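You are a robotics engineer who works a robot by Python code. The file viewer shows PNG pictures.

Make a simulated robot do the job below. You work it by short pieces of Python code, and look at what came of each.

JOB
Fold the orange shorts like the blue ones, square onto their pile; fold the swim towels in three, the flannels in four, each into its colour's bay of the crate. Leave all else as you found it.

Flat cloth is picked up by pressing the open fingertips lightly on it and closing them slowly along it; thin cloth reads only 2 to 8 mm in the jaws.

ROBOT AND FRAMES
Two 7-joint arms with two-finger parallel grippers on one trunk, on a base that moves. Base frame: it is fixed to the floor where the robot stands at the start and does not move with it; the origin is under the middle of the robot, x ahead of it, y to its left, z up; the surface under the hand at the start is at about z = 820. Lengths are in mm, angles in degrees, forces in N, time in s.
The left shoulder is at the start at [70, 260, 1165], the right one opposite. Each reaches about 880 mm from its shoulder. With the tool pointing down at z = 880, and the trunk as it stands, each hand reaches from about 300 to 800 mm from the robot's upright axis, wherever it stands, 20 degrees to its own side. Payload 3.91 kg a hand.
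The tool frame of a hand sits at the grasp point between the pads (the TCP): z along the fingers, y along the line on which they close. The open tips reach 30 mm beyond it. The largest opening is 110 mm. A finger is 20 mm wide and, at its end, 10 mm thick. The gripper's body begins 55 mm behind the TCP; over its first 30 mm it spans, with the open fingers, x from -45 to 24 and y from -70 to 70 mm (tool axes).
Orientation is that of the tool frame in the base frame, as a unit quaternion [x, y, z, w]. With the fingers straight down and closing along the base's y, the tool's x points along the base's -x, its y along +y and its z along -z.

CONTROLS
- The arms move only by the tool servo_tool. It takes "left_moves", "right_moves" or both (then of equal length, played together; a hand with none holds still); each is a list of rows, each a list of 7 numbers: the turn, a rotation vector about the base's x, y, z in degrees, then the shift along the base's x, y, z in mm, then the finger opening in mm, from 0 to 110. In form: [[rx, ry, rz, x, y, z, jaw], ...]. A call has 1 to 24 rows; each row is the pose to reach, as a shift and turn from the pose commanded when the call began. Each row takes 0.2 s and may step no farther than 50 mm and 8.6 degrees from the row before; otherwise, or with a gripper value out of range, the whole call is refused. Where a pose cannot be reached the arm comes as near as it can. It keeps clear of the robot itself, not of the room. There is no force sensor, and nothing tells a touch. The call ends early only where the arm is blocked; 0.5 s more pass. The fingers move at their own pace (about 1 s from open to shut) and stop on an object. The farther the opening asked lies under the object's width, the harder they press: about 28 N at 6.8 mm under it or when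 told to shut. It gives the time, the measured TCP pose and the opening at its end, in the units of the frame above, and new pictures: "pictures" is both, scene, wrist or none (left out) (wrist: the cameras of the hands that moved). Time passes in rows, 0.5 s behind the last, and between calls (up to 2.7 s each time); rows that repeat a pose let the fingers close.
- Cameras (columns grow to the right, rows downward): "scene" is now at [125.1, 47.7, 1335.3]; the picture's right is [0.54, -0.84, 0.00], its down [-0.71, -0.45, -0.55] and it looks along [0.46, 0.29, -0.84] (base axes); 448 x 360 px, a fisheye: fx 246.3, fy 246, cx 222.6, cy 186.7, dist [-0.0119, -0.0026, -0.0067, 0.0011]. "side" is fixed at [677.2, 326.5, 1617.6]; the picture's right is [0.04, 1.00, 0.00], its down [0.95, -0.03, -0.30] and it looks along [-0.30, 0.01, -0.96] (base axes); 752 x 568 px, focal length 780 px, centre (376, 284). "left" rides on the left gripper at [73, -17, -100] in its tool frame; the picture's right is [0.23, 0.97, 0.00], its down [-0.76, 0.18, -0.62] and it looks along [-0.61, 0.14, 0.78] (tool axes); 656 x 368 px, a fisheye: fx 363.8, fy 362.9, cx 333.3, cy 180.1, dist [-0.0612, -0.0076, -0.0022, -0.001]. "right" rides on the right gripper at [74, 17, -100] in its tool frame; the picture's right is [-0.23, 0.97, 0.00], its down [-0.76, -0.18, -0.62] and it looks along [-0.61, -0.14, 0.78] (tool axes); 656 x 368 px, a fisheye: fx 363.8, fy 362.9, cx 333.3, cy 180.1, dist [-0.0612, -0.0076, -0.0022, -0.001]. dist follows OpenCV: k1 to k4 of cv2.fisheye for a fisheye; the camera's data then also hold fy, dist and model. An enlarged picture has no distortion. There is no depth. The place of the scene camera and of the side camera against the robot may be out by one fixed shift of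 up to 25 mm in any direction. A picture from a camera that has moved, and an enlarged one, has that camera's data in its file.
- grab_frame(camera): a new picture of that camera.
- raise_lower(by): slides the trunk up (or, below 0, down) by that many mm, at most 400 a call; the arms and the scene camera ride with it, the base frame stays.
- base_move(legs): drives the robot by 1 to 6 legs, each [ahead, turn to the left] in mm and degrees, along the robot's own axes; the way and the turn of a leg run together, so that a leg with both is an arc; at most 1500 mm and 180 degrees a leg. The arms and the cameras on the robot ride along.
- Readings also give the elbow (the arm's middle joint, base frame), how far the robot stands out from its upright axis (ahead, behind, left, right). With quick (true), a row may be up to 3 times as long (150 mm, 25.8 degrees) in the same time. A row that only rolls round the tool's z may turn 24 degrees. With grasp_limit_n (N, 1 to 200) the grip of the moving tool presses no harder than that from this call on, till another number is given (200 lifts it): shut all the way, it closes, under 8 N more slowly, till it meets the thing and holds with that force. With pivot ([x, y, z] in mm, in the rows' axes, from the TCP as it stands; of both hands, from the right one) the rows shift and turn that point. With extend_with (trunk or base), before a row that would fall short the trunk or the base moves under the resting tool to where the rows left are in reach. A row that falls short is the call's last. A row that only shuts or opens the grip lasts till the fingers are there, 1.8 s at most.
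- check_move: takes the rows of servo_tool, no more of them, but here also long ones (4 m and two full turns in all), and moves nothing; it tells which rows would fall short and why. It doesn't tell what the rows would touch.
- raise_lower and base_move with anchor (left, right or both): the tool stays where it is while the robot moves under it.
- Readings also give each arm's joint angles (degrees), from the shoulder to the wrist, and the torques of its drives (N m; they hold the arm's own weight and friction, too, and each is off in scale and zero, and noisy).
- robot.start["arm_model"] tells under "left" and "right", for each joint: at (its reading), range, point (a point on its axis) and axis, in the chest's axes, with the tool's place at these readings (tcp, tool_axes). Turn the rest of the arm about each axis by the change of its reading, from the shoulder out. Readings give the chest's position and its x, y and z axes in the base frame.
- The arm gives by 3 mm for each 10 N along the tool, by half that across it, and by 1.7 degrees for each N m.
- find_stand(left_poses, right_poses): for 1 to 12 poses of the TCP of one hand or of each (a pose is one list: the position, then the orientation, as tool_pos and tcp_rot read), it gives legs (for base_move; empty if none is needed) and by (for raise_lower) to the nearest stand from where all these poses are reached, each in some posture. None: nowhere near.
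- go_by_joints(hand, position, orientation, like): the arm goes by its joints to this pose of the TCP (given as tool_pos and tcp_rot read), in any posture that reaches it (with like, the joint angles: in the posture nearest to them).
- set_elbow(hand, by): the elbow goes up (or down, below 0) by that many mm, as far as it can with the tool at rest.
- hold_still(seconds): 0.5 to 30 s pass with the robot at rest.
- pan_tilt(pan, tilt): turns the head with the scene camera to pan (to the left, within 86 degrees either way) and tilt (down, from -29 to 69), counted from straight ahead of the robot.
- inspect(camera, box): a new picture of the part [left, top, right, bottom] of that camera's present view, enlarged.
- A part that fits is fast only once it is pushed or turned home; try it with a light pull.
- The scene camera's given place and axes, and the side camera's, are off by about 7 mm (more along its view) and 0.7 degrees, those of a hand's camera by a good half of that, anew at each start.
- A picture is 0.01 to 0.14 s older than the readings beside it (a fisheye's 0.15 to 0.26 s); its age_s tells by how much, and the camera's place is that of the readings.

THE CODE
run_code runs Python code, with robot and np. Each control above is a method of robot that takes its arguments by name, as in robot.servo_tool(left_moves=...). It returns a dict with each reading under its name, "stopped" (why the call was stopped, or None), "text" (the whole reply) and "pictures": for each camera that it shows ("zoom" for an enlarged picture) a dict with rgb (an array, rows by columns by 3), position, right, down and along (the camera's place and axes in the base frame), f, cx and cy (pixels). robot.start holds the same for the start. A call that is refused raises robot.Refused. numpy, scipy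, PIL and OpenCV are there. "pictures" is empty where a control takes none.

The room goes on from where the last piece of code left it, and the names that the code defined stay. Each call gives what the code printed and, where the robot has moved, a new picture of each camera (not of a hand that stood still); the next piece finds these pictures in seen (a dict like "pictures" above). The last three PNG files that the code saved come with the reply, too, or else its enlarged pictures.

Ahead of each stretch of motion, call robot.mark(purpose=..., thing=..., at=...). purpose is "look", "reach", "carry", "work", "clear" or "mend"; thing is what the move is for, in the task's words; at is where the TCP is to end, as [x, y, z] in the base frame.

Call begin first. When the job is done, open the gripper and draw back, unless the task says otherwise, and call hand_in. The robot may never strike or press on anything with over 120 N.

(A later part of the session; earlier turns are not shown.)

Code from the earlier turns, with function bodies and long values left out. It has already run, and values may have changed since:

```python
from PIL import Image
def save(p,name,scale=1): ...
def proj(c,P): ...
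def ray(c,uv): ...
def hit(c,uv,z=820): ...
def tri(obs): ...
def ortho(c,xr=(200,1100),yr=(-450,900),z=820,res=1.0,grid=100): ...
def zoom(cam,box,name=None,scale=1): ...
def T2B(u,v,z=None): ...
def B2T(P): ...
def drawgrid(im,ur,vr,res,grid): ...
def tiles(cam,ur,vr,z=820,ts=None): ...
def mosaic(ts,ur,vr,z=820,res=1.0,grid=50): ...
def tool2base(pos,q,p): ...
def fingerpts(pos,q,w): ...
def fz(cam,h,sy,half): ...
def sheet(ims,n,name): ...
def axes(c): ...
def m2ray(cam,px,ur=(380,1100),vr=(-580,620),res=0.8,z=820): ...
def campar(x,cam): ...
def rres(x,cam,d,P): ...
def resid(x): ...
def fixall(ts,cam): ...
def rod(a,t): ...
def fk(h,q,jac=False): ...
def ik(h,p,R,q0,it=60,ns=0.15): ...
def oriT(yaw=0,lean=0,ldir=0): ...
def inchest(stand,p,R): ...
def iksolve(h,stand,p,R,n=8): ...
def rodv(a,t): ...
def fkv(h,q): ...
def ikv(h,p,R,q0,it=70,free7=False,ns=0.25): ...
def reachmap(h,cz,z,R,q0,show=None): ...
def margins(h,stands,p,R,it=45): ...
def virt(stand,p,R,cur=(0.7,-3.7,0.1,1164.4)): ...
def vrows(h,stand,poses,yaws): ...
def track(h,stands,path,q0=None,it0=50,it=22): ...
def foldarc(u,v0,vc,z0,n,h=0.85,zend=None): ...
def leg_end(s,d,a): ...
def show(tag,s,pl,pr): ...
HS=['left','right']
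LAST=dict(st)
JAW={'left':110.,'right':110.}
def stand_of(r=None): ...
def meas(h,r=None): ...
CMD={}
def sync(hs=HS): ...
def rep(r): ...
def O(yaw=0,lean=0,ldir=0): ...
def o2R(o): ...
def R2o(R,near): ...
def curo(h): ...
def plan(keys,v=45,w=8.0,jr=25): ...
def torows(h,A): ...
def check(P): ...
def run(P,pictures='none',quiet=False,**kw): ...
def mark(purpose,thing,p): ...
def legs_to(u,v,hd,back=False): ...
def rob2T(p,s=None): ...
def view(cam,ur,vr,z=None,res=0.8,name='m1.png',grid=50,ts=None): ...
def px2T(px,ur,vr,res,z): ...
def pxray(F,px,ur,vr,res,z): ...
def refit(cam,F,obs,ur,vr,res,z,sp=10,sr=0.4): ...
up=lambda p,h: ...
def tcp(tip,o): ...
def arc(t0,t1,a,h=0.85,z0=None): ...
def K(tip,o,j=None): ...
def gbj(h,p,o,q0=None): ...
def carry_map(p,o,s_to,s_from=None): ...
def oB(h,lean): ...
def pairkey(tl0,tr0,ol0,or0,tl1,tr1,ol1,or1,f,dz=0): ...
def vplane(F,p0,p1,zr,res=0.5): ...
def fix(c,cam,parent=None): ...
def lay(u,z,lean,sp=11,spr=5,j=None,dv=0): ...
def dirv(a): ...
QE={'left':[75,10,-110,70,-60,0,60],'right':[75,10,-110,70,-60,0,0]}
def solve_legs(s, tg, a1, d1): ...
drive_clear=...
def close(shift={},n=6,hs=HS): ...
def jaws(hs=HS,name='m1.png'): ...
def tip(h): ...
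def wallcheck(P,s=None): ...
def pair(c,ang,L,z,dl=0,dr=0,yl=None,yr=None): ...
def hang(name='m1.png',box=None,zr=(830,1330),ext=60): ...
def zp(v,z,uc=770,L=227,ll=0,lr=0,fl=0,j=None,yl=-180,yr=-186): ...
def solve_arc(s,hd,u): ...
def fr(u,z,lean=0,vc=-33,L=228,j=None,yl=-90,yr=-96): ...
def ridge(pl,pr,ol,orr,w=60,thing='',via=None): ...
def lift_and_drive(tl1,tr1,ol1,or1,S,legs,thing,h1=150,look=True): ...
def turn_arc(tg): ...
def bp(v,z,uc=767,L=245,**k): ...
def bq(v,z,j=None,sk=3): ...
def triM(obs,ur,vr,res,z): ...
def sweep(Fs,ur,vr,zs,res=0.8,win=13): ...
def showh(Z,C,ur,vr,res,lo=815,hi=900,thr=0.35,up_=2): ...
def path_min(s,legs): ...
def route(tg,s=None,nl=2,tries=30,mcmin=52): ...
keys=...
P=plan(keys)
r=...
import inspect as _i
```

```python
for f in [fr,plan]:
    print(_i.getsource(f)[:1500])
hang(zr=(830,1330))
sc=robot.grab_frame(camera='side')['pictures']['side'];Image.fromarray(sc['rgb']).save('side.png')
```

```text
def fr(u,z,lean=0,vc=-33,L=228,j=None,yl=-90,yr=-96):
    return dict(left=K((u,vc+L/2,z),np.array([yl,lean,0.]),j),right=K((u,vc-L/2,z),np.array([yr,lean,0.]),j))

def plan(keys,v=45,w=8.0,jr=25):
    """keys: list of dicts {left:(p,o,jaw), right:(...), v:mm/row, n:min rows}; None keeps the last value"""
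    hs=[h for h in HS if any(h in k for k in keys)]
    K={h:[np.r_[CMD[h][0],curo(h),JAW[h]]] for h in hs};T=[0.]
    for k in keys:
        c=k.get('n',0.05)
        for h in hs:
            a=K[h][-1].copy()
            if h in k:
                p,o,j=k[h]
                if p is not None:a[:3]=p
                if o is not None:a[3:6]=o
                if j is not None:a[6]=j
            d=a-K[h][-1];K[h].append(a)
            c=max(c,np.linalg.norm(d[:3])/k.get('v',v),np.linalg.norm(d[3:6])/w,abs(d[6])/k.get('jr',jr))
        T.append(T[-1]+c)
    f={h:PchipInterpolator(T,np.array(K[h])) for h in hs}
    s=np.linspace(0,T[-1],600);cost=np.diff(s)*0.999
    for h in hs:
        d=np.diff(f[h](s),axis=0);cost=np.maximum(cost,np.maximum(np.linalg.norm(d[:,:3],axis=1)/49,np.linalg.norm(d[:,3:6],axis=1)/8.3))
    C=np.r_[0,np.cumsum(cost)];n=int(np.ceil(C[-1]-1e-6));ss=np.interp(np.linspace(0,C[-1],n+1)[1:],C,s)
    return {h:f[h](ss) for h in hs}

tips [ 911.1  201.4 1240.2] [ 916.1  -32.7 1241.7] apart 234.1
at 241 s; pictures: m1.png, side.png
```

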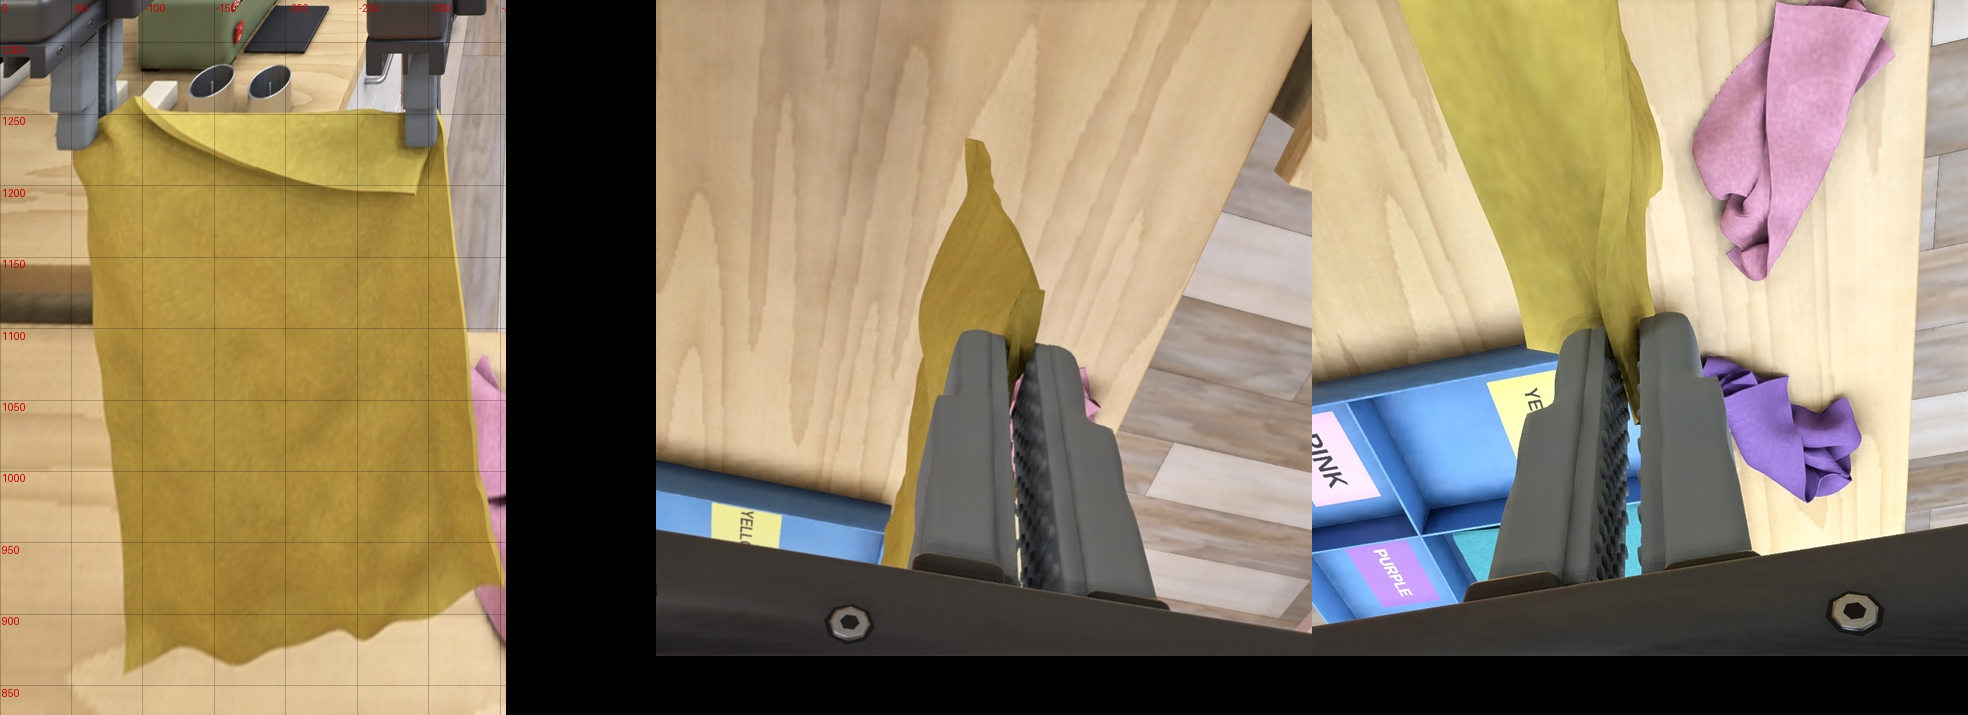

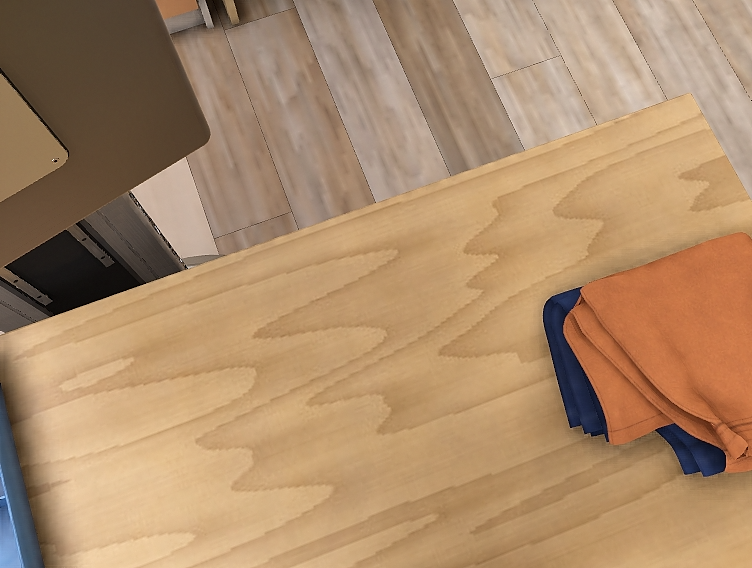

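```python
s0=stand_of()
def drawkeys(vc=-38,L=232,sk=0):
    W=[(385,1225,-38),(378,1100,-38),(385,985,-35),(440,925,-20),(600,885,0),(850,829,25)]
    out=[]
    for u,z,l in W:
        k=fr(u,z,l,vc=vc,L=L,yl=-90,yr=-90);out.append(k)
    return out
cands=[]
for hd in (0,4,8):
  for u in (130,150,170,190):
    lg=solve_arc(s0,hd,u);e=leg_end(s0,*lg)
    for cz in (1250,1300,1350,1396): cands.append((e[0],e[1],e[2],cz))
ks=drawkeys()
res=[]
for h in HS:
    path=[(k[h][0],o2R(k[h][1])) for k in ks]
    m,q=track(h,cands,path,q0=LAST[h+'_joint angles']);res.append(m)
M=np.minimum(res[0],res[1])
for i in np.argsort(-M.min(0))[:14]: print(np.round(cands[i]),res[0][:,i].round(),res[1][:,i].round())
```

```text
[ 130. -193.    8. 1250.] [16. 14. 16. 19. 24. 28.] [31. 24. 26. 23. 22. 16.]
[ 130. -193.    8. 1300.] [19. 14. 19. 22. 25. 29.] [28. 24. 25. 22. 22. 13.]
[ 150. -189.    8. 1350.] [12. 11. 20. 22. 26. 29.] [22. 22. 24. 22. 22. 13.]
[ 130. -181.    4. 1250.] [17. 10. 12. 15. 23. 29.] [31. 26. 23. 20. 19. 10.]
[ 150. -189.    8. 1300.] [14. 10. 15. 19. 25. 30.] [24. 21. 25. 22. 22. 17.]
[ 150. -189.    8. 1250.] [18. 10. 11. 14. 24. 29.] [28. 21. 22. 22. 22. 19.]
[ 170. -185.    8. 1350.] [ 7.  7. 16. 21. 26. 31.] [19. 19. 23. 21. 22. 17.]
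[ 170. -185.    8. 1396.] [ 7. 10. 21. 22. 27. 27.] [18. 22. 23. 21. 22. 12.]
[ 150. -178.    4. 1300.] [10.  6. 11. 15. 24. 30.] [26. 23. 22. 19. 19. 12.]
[ 150. -178.    4. 1250.] [14.  6.  7. 11. 23. 29.] [30. 23. 23. 20. 19. 14.]
[ 170. -185.    8. 1300.] [10.  5. 11. 15. 24. 30.] [21. 17. 22. 21. 22. 19.]
[ 170. -185.    8. 1250.] [14.  5.  7. 10. 24. 29.] [24. 17. 19. 22. 22. 21.]
[ 130. -181.    4. 1300.] [14. 10. 15. 19. 24. 30.] [30. 26. 22. 19. 19.  5.]
[ 170. -175.    4. 1350.] [ 4.  3. 12. 17. 25. 32.] [21. 21. 21. 19. 19. 12.]
at 241 s; pictures: none, as the robot has not moved
```

```python
lg=[solve_arc(stand_of(),8,163)];print(lg)
if drive_clear(lg):
    mark('carry','yellow swim towel',(385,80,1250))
    r=robot.base_move(legs=lg);rep(r);sync()
    print(stand_of(),tip('left'),tip('right'),curo('left'),curo('right'))
    ks=drawkeys()
    for k,v in zip(ks,(40,40,35,30,32,32)): k['v']=v
    P=plan(ks);check(P)
```

```text
[[-286.6, -6.3]]
clearance: wall 315, legs 392 (need 320), column 53; ends at [ 163. -186.    8. 1396.]
t 243.8 stand [ 163.6 -184.2    8.3 1394.9]
  left [ 660.1   90.8 1270.8] err [-250.8 -111.2    0.8] ang 6.1 w 4.9 q [ 123   23 -118   99  -72   28   60]
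  right [ 639.8 -142.4 1272.3] err [-279.2 -110.4    2.3] ang 6.6 w 5.6 q [ 122    3 -108   98  -69   29  -72]
(np.float64(163.64575057108536), np.float64(-184.22887482700997), 8.3, 1394.9) [ 660.    90.8 1240.8] [ 639.9 -142.5 1242.3] [-94.1  -0.1   0.1] [-94.6   0.1  -0.2]
check(29 rows): every row is in reach
at 244 s; pictures: scene, right, left, side
```

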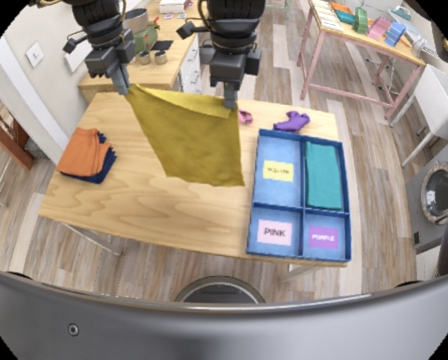

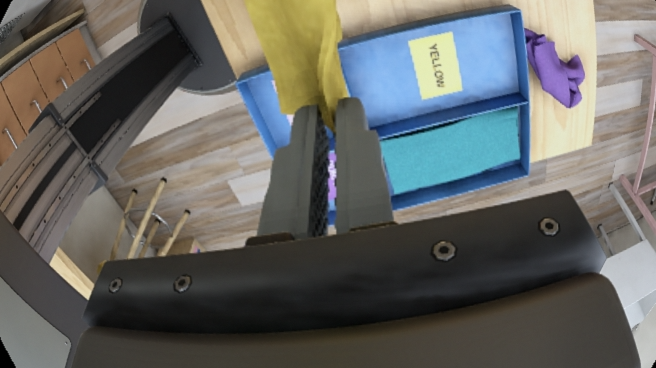

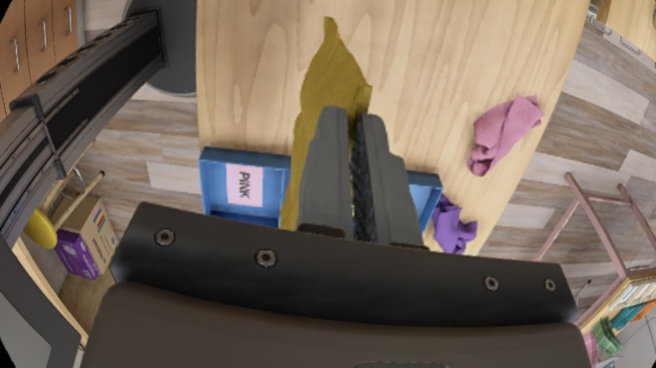

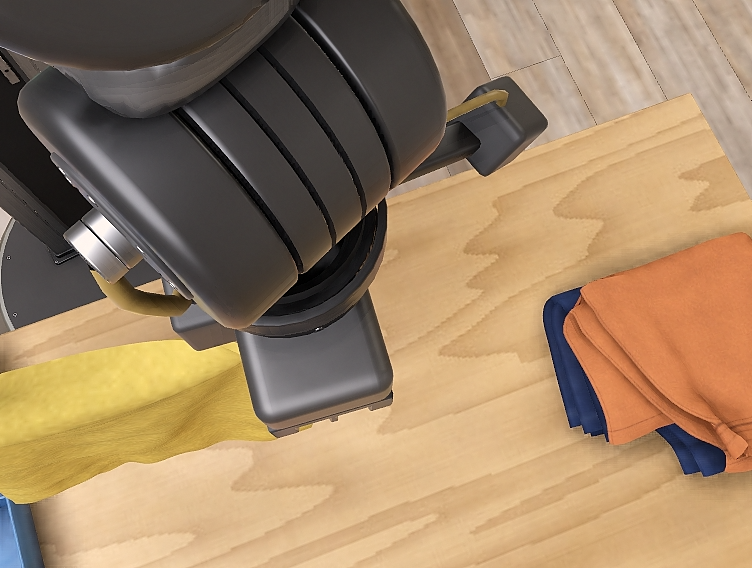

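```python
W=[((388,1235),(388,1215),-38,40),((380,1110),(380,1083),-38,40),((386,997),(384,970),-35,35),((452,935),(432,917),-20,28),((612,888),(585,882),0,30),((858,829),(830,829),25,30)]
ks=[dict(left=K((a[0],78,a[1]),np.array([-94,l,0.])),right=K((b[0],-153,b[1]),np.array([-94,l,0.])),v=v) for a,b,l,v in W]
P=plan(ks)
if check(P):
    mark('work','yellow swim towel',P['left'][-1][:3]);run(P)
    F,im=view('scene',(420,960),(-260,180))
```

```text
check(30 rows): every row is in reach
t 254.0 stand [ 163.8 -184.2    8.3 1395.6]
  left [847.3  75.7 856.7] err [ 2.  -2.3  0.5] ang 0.1 w 4.3 q [  64   -4 -133   16  -28   12   35]
  right [ 818.3 -154.9  859. ] err [ 1.  -1.9  2.8] ang 0.2 w 5.1 q [  67   -9 -125   35  -42  -12 -114]
at 254 s; pictures: scene, right, left, side, m1.png
```

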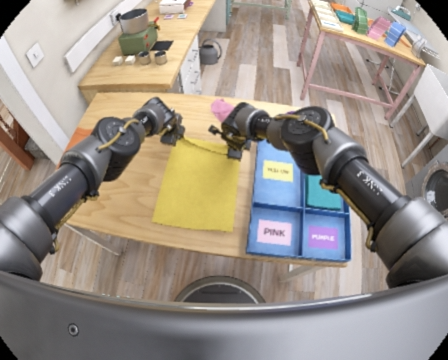

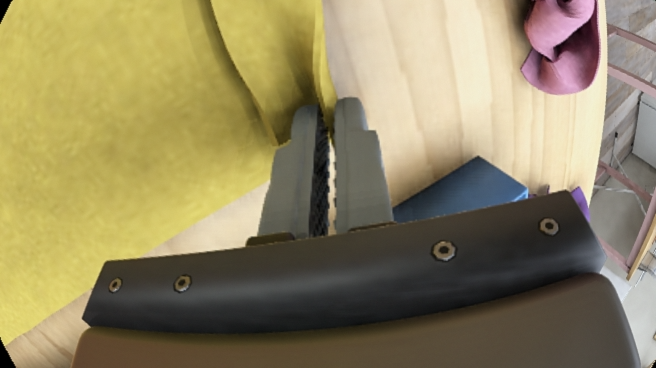

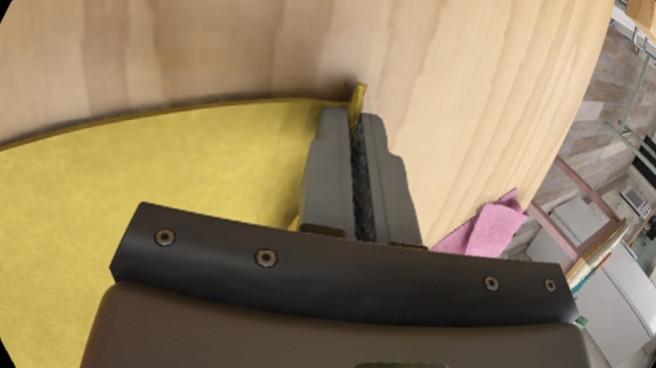

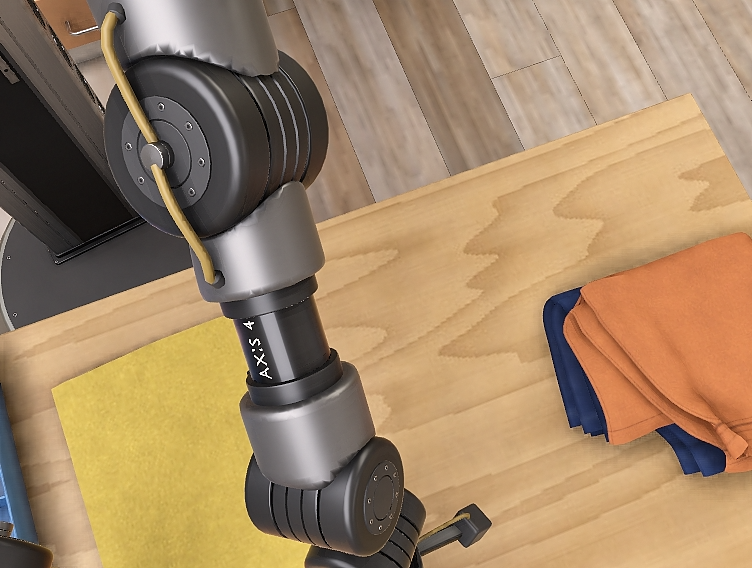

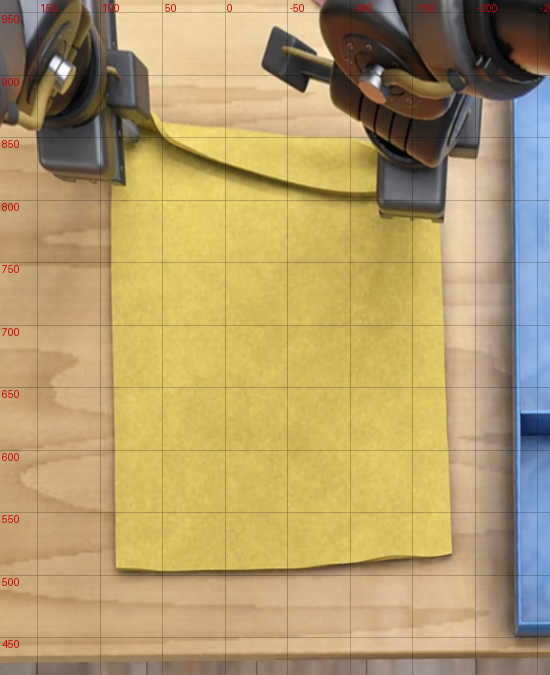

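```python
sheet([Image.fromarray(zoom('right',[170,0,430,220])['rgb']),Image.fromarray(zoom('left',[240,30,440,230])['rgb']),Image.fromarray(zoom('scene',[160,110,260,180])['rgb'])],3,'m1.png')
```

```text
at 254 s; pictures: m1.png
```

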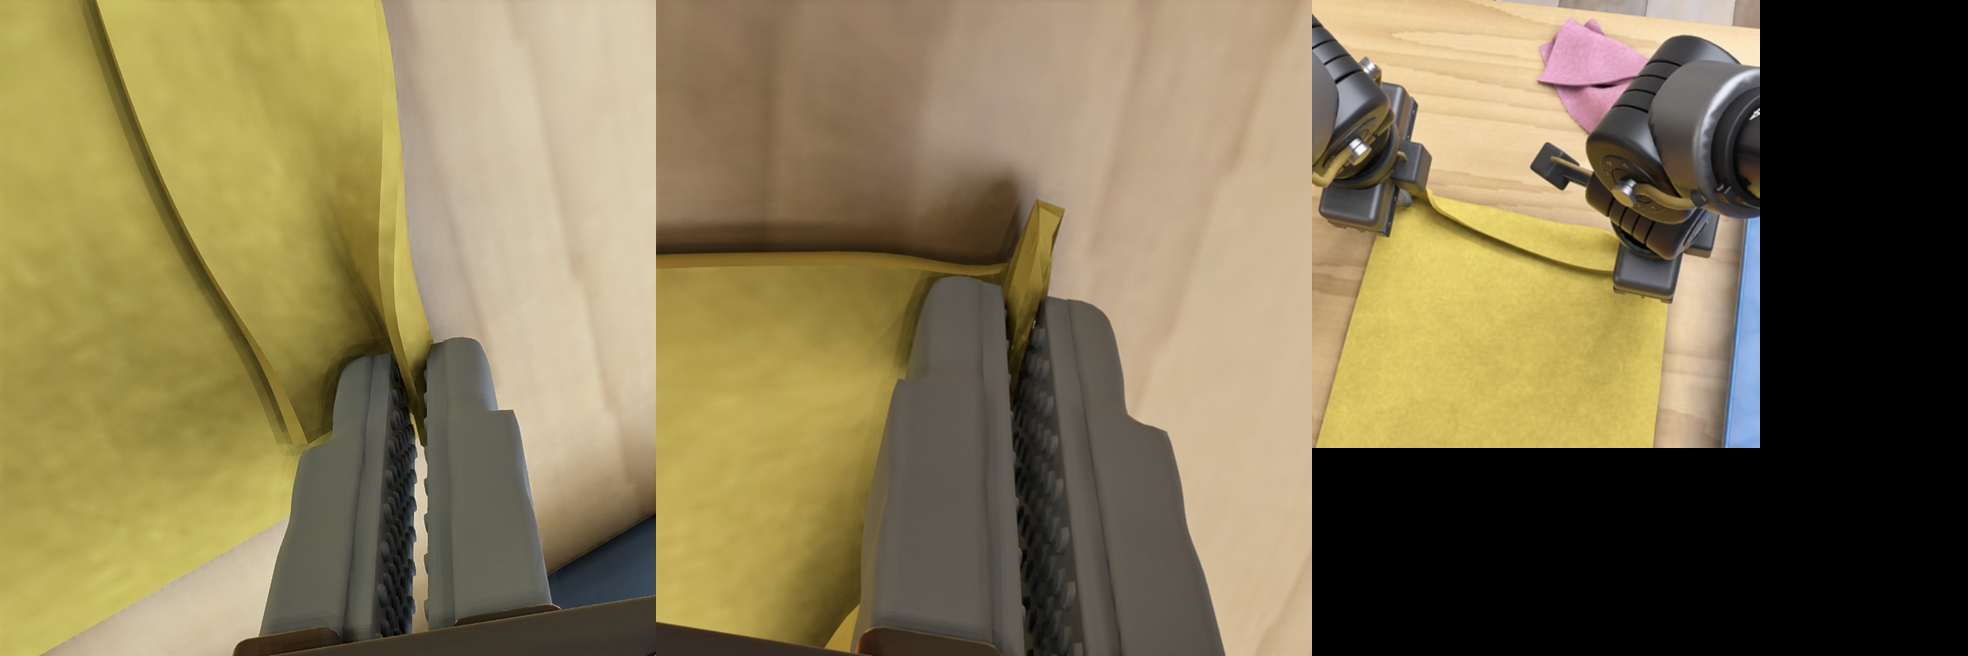

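```python
tl,tr=tip('left'),tip('right');o=np.array([-94,25,0.]);o2=np.array([-92,12,0.]);og=O(-88.5)
pl=np.array([629,78,819.8]);pr=np.array([639,-167,819.8])
ks=[dict(left=K(tl+[10,0,1],o,24),right=K(tr+[8,0,1],o,24),n=3),
    dict(left=K(tl+[22,0,14],o,26),right=K(tr+[16,0,14],o,26),v=14),
    dict(left=K(tl+[15,0,60],o,32),right=K(tr+[12,0,60],o,32),v=25),
    dict(left=K((740,78,910),o2,50),right=K((735,-160,910),o2,50),v=42),
    dict(left=K(up(pl,45),og,60),right=K(up(pr,45),og,60),v=38)]
P=plan(ks)
if check(P):
    mark('clear','yellow swim towel',P['left'][-1][:3]);run(P)
    F,im=view('scene',(420,960),(-260,180),name=None)
    F2,im2=view('left',(420,960),(-260,180),name=None)
    F3,im3=view('right',(420,960),(-260,180),name=None)
    sheet([im,im2,im3],3,'m1.png')
```

```text
check(13 rows): left hand would fall short: row 3, 4, 5 (row 3: joint 3 at its end (1 is at the shoulder); short by 4.0 mm and 0.0 degrees; another posture of the arm reaches the last pose; with extend_with the robot looks for a place from which the rows are in reach)
at 254 s; pictures: scene, side
```

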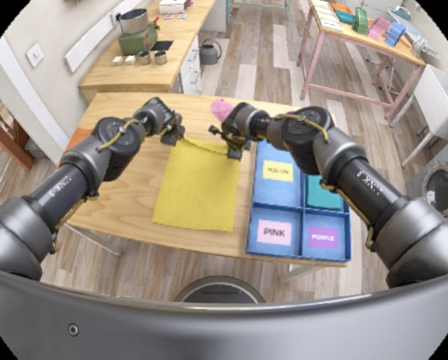

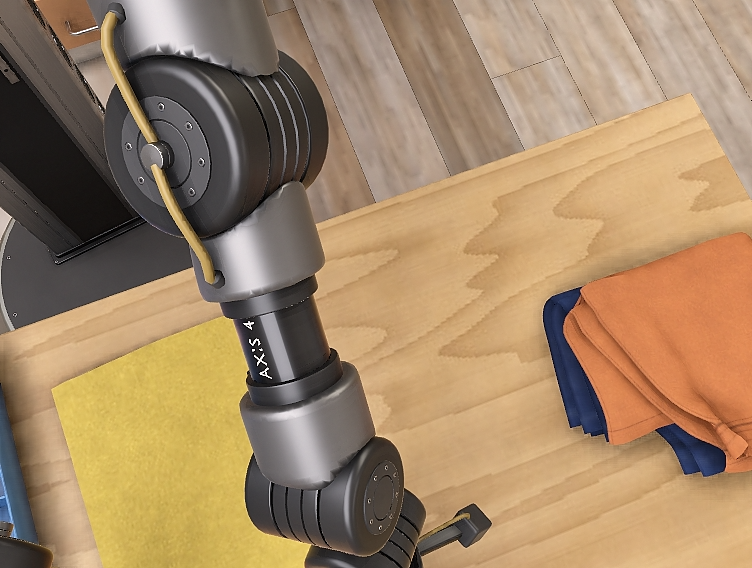

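```python
ol_=np.array([-94,27,0.])
ks=[dict(left=K(tl+[5,0,1],ol_,22),right=K(tr+[8,0,1],o,24),n=3),
    dict(left=K(tl+[10,0,16],ol_,26),right=K(tr+[16,0,14],o,26),v=14),
    dict(left=K(tl+[2,0,60],o,32),right=K(tr+[12,0,60],o,32),v=25),
    dict(left=K((740,78,910),o2,50),right=K((735,-160,910),o2,50),v=42),
    dict(left=K(up(pl,45),og,60),right=K(up(pr,45),og,60),v=38)]
P=plan(ks)
if check(P):
    mark('clear','yellow swim towel',P['left'][-1][:3]);run(P)
    F,im=view('scene',(420,960),(-260,180),name=None)
    F2,im2=view('left',(420,960),(-260,180),name=None)
    F3,im3=view('right',(420,960),(-260,180),name=None)
    sheet([im,im2,im3],3,'m1.png')
```

```text
check(12 rows): every row is in reach
t 257.4 stand [ 163.8 -184.2    8.3 1395.7]
  left [630.7  79.3 893.4] err [ 1.7  1.3 -1.4] ang 0.2 w 60.0 q [  77   20 -120   84  -55   -9   58]
  right [ 639.9 -168.1  894.7] err [ 0.9 -1.1 -0.1] ang 0.3 w 59.7 q [  72    4 -111   77  -64  -13 -100]
at 257 s; pictures: scene, right, left, side, m1.png
```

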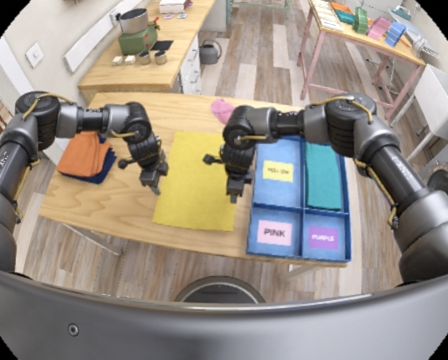

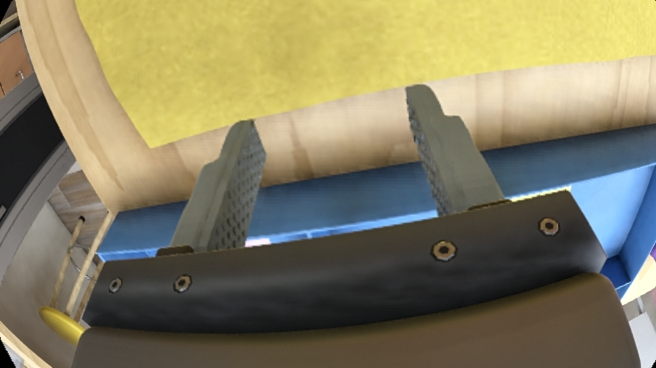

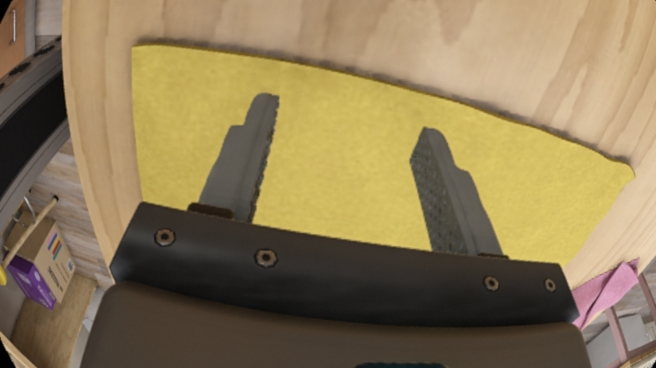

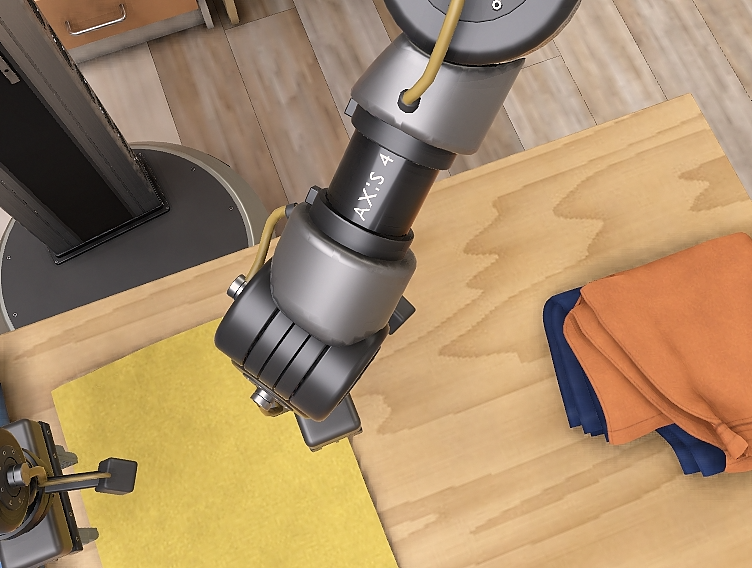

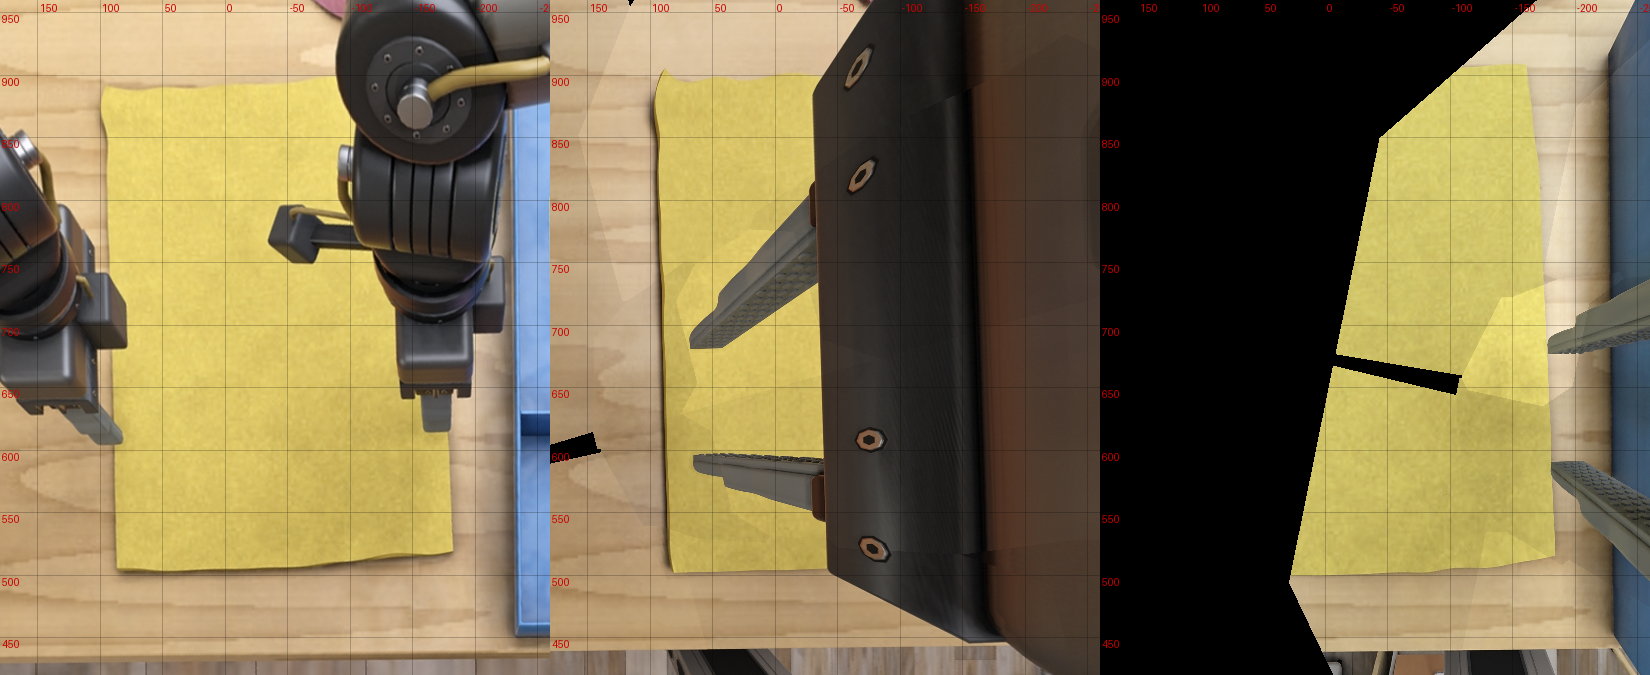

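```python
s0=stand_of()
lay=[bp(-275,1135,uc=764),bp(-245,1064,uc=764),bp(-381,930,uc=764),bp(-323,883,uc=764),bp(-272,839,uc=764),bp(-253,990,uc=764)]
c=[];LG=[]
for hd in range(-44,-9,4):
  for u in (280,310,340,370):
    for v in (-220,-190,-160,-130,-100,-60):
        if np.hypot(u-452,v+532)>330: c.append((u,v,hd,1396))
res=[]
for h in HS:
    m,q=track(h,c,[(k[h][0],o2R(k[h][1])) for k in lay],q0=QE[h]);res.append(m)
M=np.minimum(*res).min(0)
for i in np.argsort(-M)[:25]: print(c[i],res[0][:,i].round(),res[1][:,i].round())
for hd in (-20,-28,-36):
    for u in (310,350): 
        l=solve_arc(s0,hd,u);print(l,np.round(leg_end(s0,*l)))
```

```text
(370, -60, -36, 1396) [23. 24. 14. 24. 28. 20.] [19. 13. 23. 23. 20. 15.]
(340, -60, -36, 1396) [22. 24. 12. 24. 28. 20.] [18. 12. 23. 23. 18. 14.]
(370, -60, -40, 1396) [23. 24. 22. 27. 29. 20.] [16. 10. 23. 22. 16. 12.]
(340, -100, -32, 1396) [23. 24. 14. 25. 28. 20.] [16. 10. 23. 22. 16. 12.]
(370, -100, -32, 1396) [24. 24. 16. 25. 28. 20.] [16. 10. 23. 22. 18. 12.]
(310, -100, -32, 1396) [22. 23. 11. 23. 28. 19.] [15.  9. 24. 20. 14. 11.]
(340, -60, -40, 1396) [22. 23. 21. 27. 29. 20.] [15.  9. 24. 19. 14. 11.]
(340, -130, -28, 1396) [23. 24. 14. 23. 28. 20.] [15.  9. 23. 21. 15. 10.]
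(310, -130, -28, 1396) [22. 23. 11. 22. 28. 20.] [15.  9. 23. 20. 14. 10.]
(370, -100, -28, 1396) [24. 25.  8. 19. 26. 20.] [13. 12. 22. 22. 21. 14.]
(370, -130, -28, 1396) [24. 24. 15. 24. 28. 20.] [15.  8. 22. 21. 16. 10.]
(370, -130, -24, 1396) [24. 25.  8. 18. 25. 20.] [11. 10. 21. 21. 19. 12.]
(310, -160, -24, 1396) [22. 24. 10. 21. 28. 20.] [14.  8. 23. 20. 14.  9.]
(310, -60, -40, 1396) [21. 23. 19. 26. 29. 20.] [13.  8. 22. 17. 11.  9.]
(370, -160, -20, 1396) [24. 25.  7. 17. 24. 20.] [10.  9. 21. 21. 18. 10.]
(340, -160, -24, 1396) [23. 24. 13. 22. 28. 20.] [14.  7. 23. 20. 15.  9.]
(370, -100, -36, 1396) [23. 24. 23. 27. 29. 21.] [14.  7. 23. 20. 14.  9.]
(370, -60, -44, 1396) [22. 23. 25. 28. 30. 20.] [13.  7. 23. 18. 13.  9.]
(340, -100, -36, 1396) [22. 23. 22. 27. 29. 20.] [13.  7. 24. 18. 13.  8.]
(370, -190, -16, 1396) [25. 25.  7. 17. 24. 20.] [10.  7. 20. 20. 16.  8.]
(310, -190, -20, 1396) [23. 24.  9. 19. 26. 20.] [13.  7. 23. 19. 13.  8.]
(370, -160, -24, 1396) [24. 24. 14. 23. 28. 20.] [13.  6. 22. 20. 15.  8.]
(310, -100, -36, 1396) [21. 23. 21. 26. 29. 20.] [12.  6. 22. 16. 11.  8.]
(340, -190, -20, 1396) [24. 24. 12. 21. 28. 20.] [12.  6. 22. 19. 13.  7.]
(340, -60, -44, 1396) [21. 23. 24. 28. 30. 20.] [11.  6. 21. 15. 11.  7.]
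[148.5, -28.3] [ 310. -199.  -20. 1396.]
[189.1, -28.3] [ 350. -203.  -20. 1396.]
[150.9, -36.3] [ 310. -210.  -28. 1396.]
[192.2, -36.3] [ 350. -216.  -28. 1396.]
[154.4, -44.3] [ 310. -220.  -36. 1396.]
[196.7, -44.3] [ 350. -230.  -36. 1396.]
at 257 s; pictures: none, as the robot has not moved
```

```python
c=[];LG=[]
for hd in range(-26,-9,2):
  for u in (300,320,340,360,380):
    l=solve_arc(s0,hd,u);e=leg_end(s0,*l)
    if np.hypot(e[0]-452,e[1]+532)>328: c.append((e[0],e[1],e[2],1396));LG.append(l)
res=[];qq=[]
for h in HS:
    m,q=track(h,c,[(k[h][0],o2R(k[h][1])) for k in lay],q0=QE[h]);res.append(m);qq.append(q)
M=np.minimum(*res).min(0)
for i in np.argsort(-M)[:8]: print(np.round(c[i]),LG[i],res[0][:,i].round(),res[1][:,i].round(),qq[1][1,i].round(),qq[0][2,i].round())
print([ (j['range']) for j in robot.start['arm_model']['right']['joints']] if 'joints' in robot.start['arm_model']['right'] else robot.start['arm_model']['right'].keys())
```

```text
[ 320. -197.  -18. 1396.] [158.2, -26.3] [23. 24.  8. 18. 25. 20.] [13.  7. 23. 19. 14.  9.] [ 104.  -16. -112.  115.  -61.    2.   21.] [  81.  -15. -127.   40.  -60.   19.   -8.]
[ 360. -197.  -16. 1396.] [198.2, -24.3] [24. 25.  8. 17. 24. 20.] [13.  6. 21. 20. 15.  8.] [ 104.  -17. -111.  124.  -61.   -2.   31.] [  82.  -15. -123.   51.  -60.   13.   -2.]
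[ 340. -199.  -18. 1396.] [178.4, -26.3] [24. 24. 10. 20. 27. 20.] [12.  6. 22. 19. 14.  8.] [ 104.  -17. -111.  118.  -62.    1.   25.] [  82.  -13. -124.   49.  -60.   14.   -4.]
[ 340. -196.  -16. 1396.] [178.0, -24.3] [24. 24.  6. 16. 23. 20.] [14.  8. 22. 21. 16.  9.] [ 105.  -15. -112.  120.  -61.   -0.   27.] [  81.  -17. -126.   43.  -60.   18.   -7.]
[ 300. -198.  -20. 1396.] [138.3, -28.3] [22. 23. 10. 20. 27. 20.] [12.  6. 24. 17. 12.  7.] [ 104.  -17. -112.  109.  -61.    5.   15.] [  81.  -13. -128.   37.  -59.   22.  -10.]
[ 380. -195.  -14. 1396.] [217.9, -22.3] [25. 25.  5. 15. 22. 20.] [ 8.  6. 17. 19. 16.  8.] [ 105.  -17. -111.  129.  -61.   -4.   38.] [  82.  -18. -123.   52.  -61.   12.   -1.]
[ 320. -200.  -20. 1396.] [158.7, -28.3] [23. 24. 13. 22. 28. 20.] [11.  5. 23. 17. 12.  7.] [ 104.  -18. -111.  113.  -62.    3.   19.] [  82.  -10. -125.   47.  -59.   16.   -6.]
[ 380. -199.  -16. 1396.] [218.3, -24.3] [25. 25.  9. 18. 25. 20.] [10.  5. 19. 19. 15.  6.] [ 104.  -18. -110.  127.  -62.   -3.   36.] [  83.  -14. -122.   57.  -60.   10.    2.]
dict_keys(['at', 'range', 'point', 'axis', 'slides', 'tcp', 'tool_axes'])
at 257 s; pictures: none, as the robot has not moved
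```

```python
pl=np.array([628.5,77.5,819.8]);pr=np.array([640.5,-167,819.8]);og=O(-88)
P=plan([dict(left=K(up(pl,9),og,60),right=K(up(pr,9),og,60),v=20),dict(left=K(pl+[0,0,0.6],og,60),right=K(pr,og,60),v=5)])
if check(P):
    mark('reach','yellow swim towel',P['left'][-1][:3]);run(P)
    mark('work','yellow swim towel',P['left'][-1][:3]);close({},n=8)
    sheet([Image.fromarray(zoom('left',[170,0,490,240])['rgb']),Image.fromarray(zoom('right',[170,0,490,240])['rgb']),view('scene',(420,960),(-260,180),name=None)[1]],3,'m1.png')
```

```text
check(4 rows): every row is in reach
t 258.6 stand [ 163.9 -184.2    8.3 1396.9]
  left [632.5  76.9 853.8] err [ 4.  -0.6  3.4] ang 0.4 w 60.0 q [  72   18 -121   76  -51   -8   54]
  right [ 642.9 -168.1  853.7] err [ 2.4 -1.1  3.9] ang 0.3 w 59.7 q [  68    1 -114   68  -59  -12 -106]
t 267.0 stand [ 163.8 -184.2    8.3 1396.6]
  left [632.1  76.5 854.7] err [ 3.6 -1.   3.5] ang 0.3 w 6.3 q [  72   18 -120   76  -51   -9   54]
  right [ 642.4 -166.4  854.3] err [1.9 0.6 3.7] ang 0.3 w 8.3 q [  68    1 -114   68  -59  -12 -106]
at 267 s; pictures: scene, right, left, side, m1.png
```

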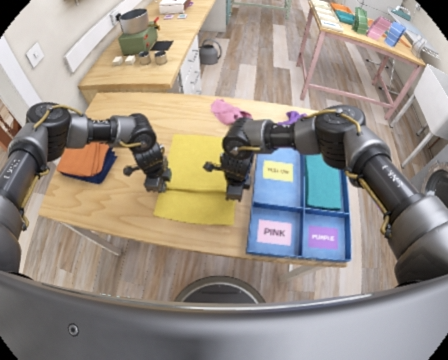

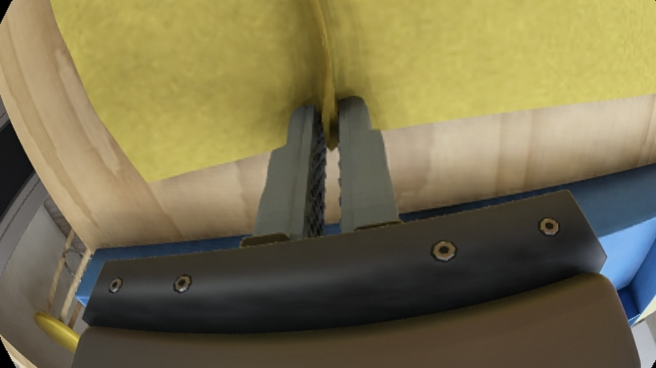

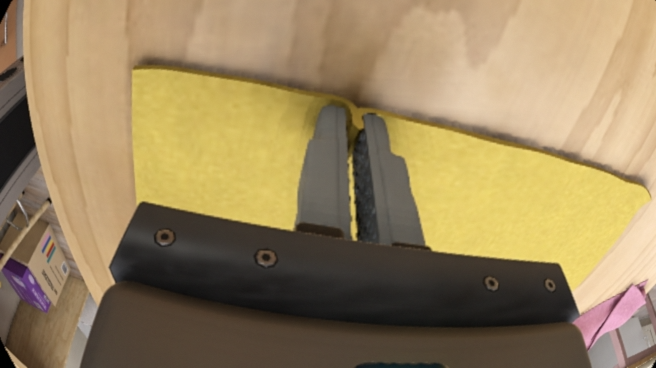

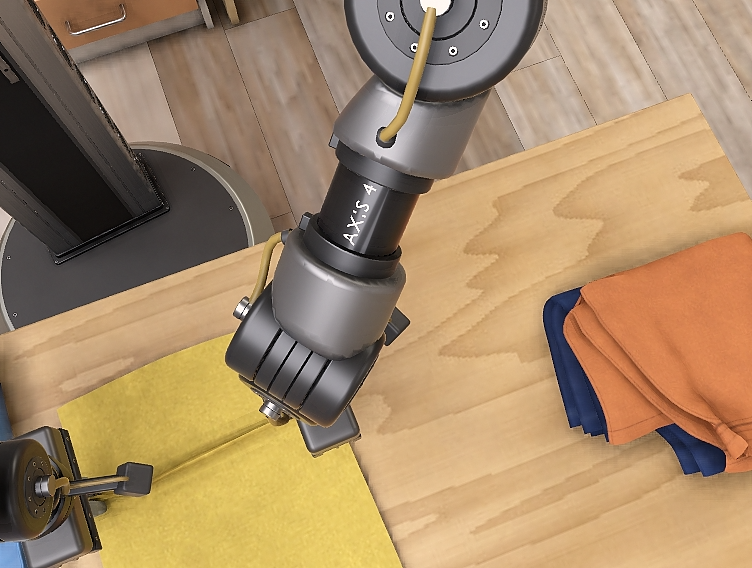

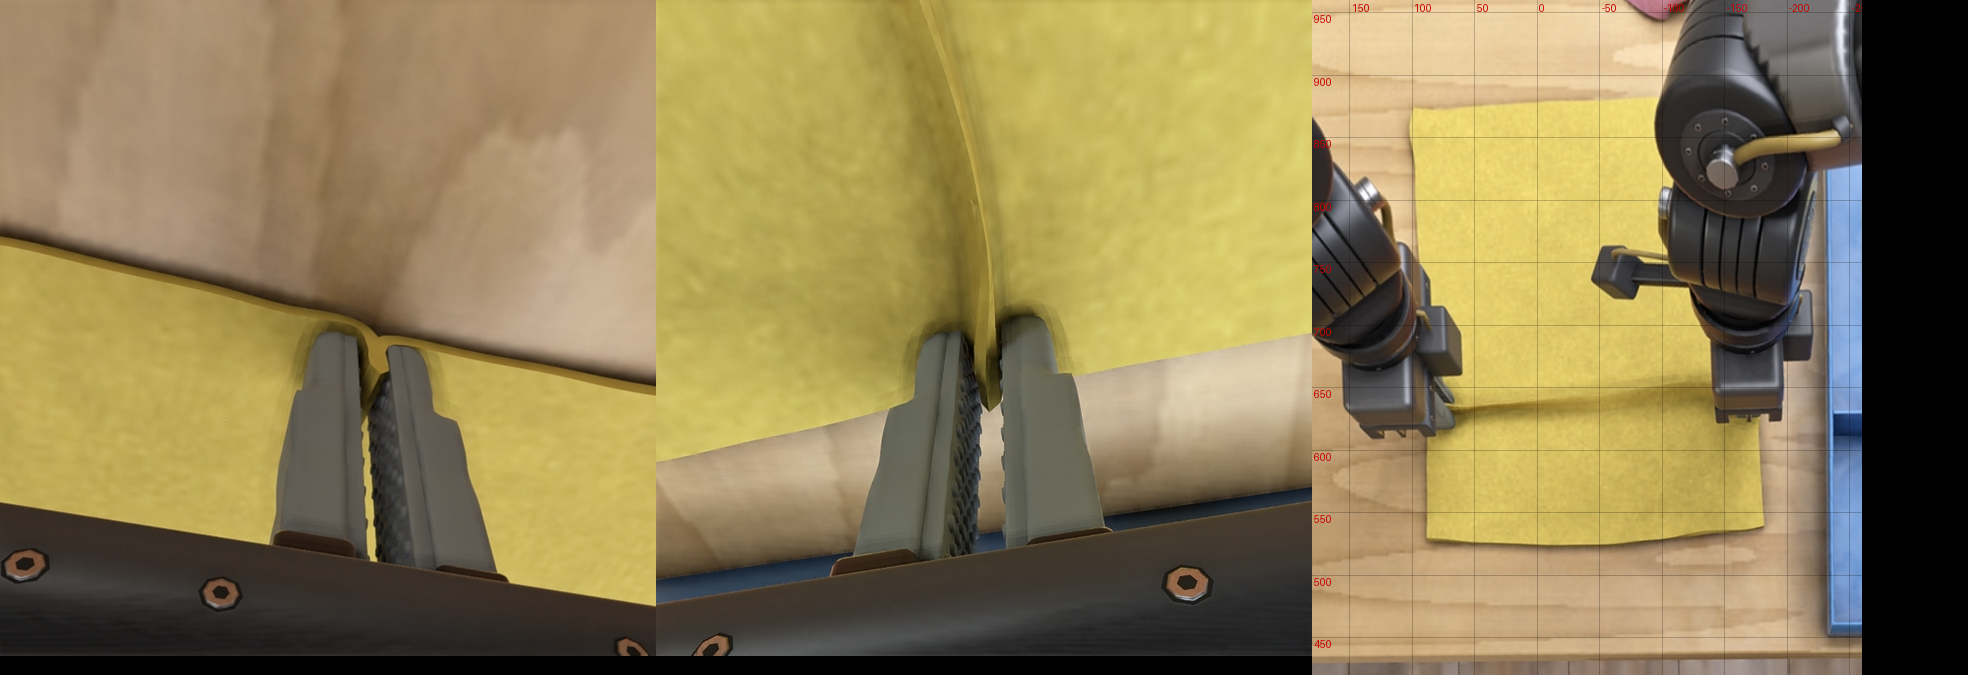

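```python
legs=[[168,-26.3]];SC=leg_end(stand_of(),*legs[0])
lift_and_drive(np.array([764+122.5,-285,1135]),np.array([764-122.5,-285,1135]),O(-180),O(-180),SC,legs,'yellow swim towel')
print(tip('left'),tip('right'),curo('left'),curo('right'))
F,im=view('scene',(420,980),(-620,-150),name=None)
sheet([im,Image.fromarray(zoom('left',[190,0,480,240])['rgb']),Image.fromarray(zoom('right',[190,0,480,240])['rgb'])],3,'m1.png')
```

```text
check(16 rows): every row is in reach
clearance: wall 484, legs 355 (need 320), column 158; ends at [ 330. -198.  -18. 1397.]
t 271.0 stand [ 163.8 -184.2    8.3 1395.8]
  left [ 703.6  -15.4 1162.6] err [ 2.2 -0.2 -2.4] ang 0.1 w 4.7 q [ 108    8 -116   86  -68   19    6]
  right [ 483.2 -123.3 1164. ] err [ 1.4  0.5 -1. ] ang 0.2 w 4.0 q [ 110   -7 -102  123  -67    8   22]
t 273.3 stand [ 325.2 -204.7  -18.2 1395.6]
  left [ 892.7 -289.5 1163.4] err [ 191.4 -274.3   -1.6] ang 26.6 w 4.7 q [ 108    8 -116   86  -68   19    6]
  right [ 645.3 -289.6 1163.7] err [ 163.6 -165.8   -1.3] ang 26.6 w 3.9 q [ 110   -7 -102  123  -67    9   22]
[ 892.7 -289.4 1133.4] [ 645.4 -289.6 1133.7] [-180.3   -0.1    0.1] [-180.3    0.1   -0.1]
at 276 s; pictures: scene, right, left, side, m1.png
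```

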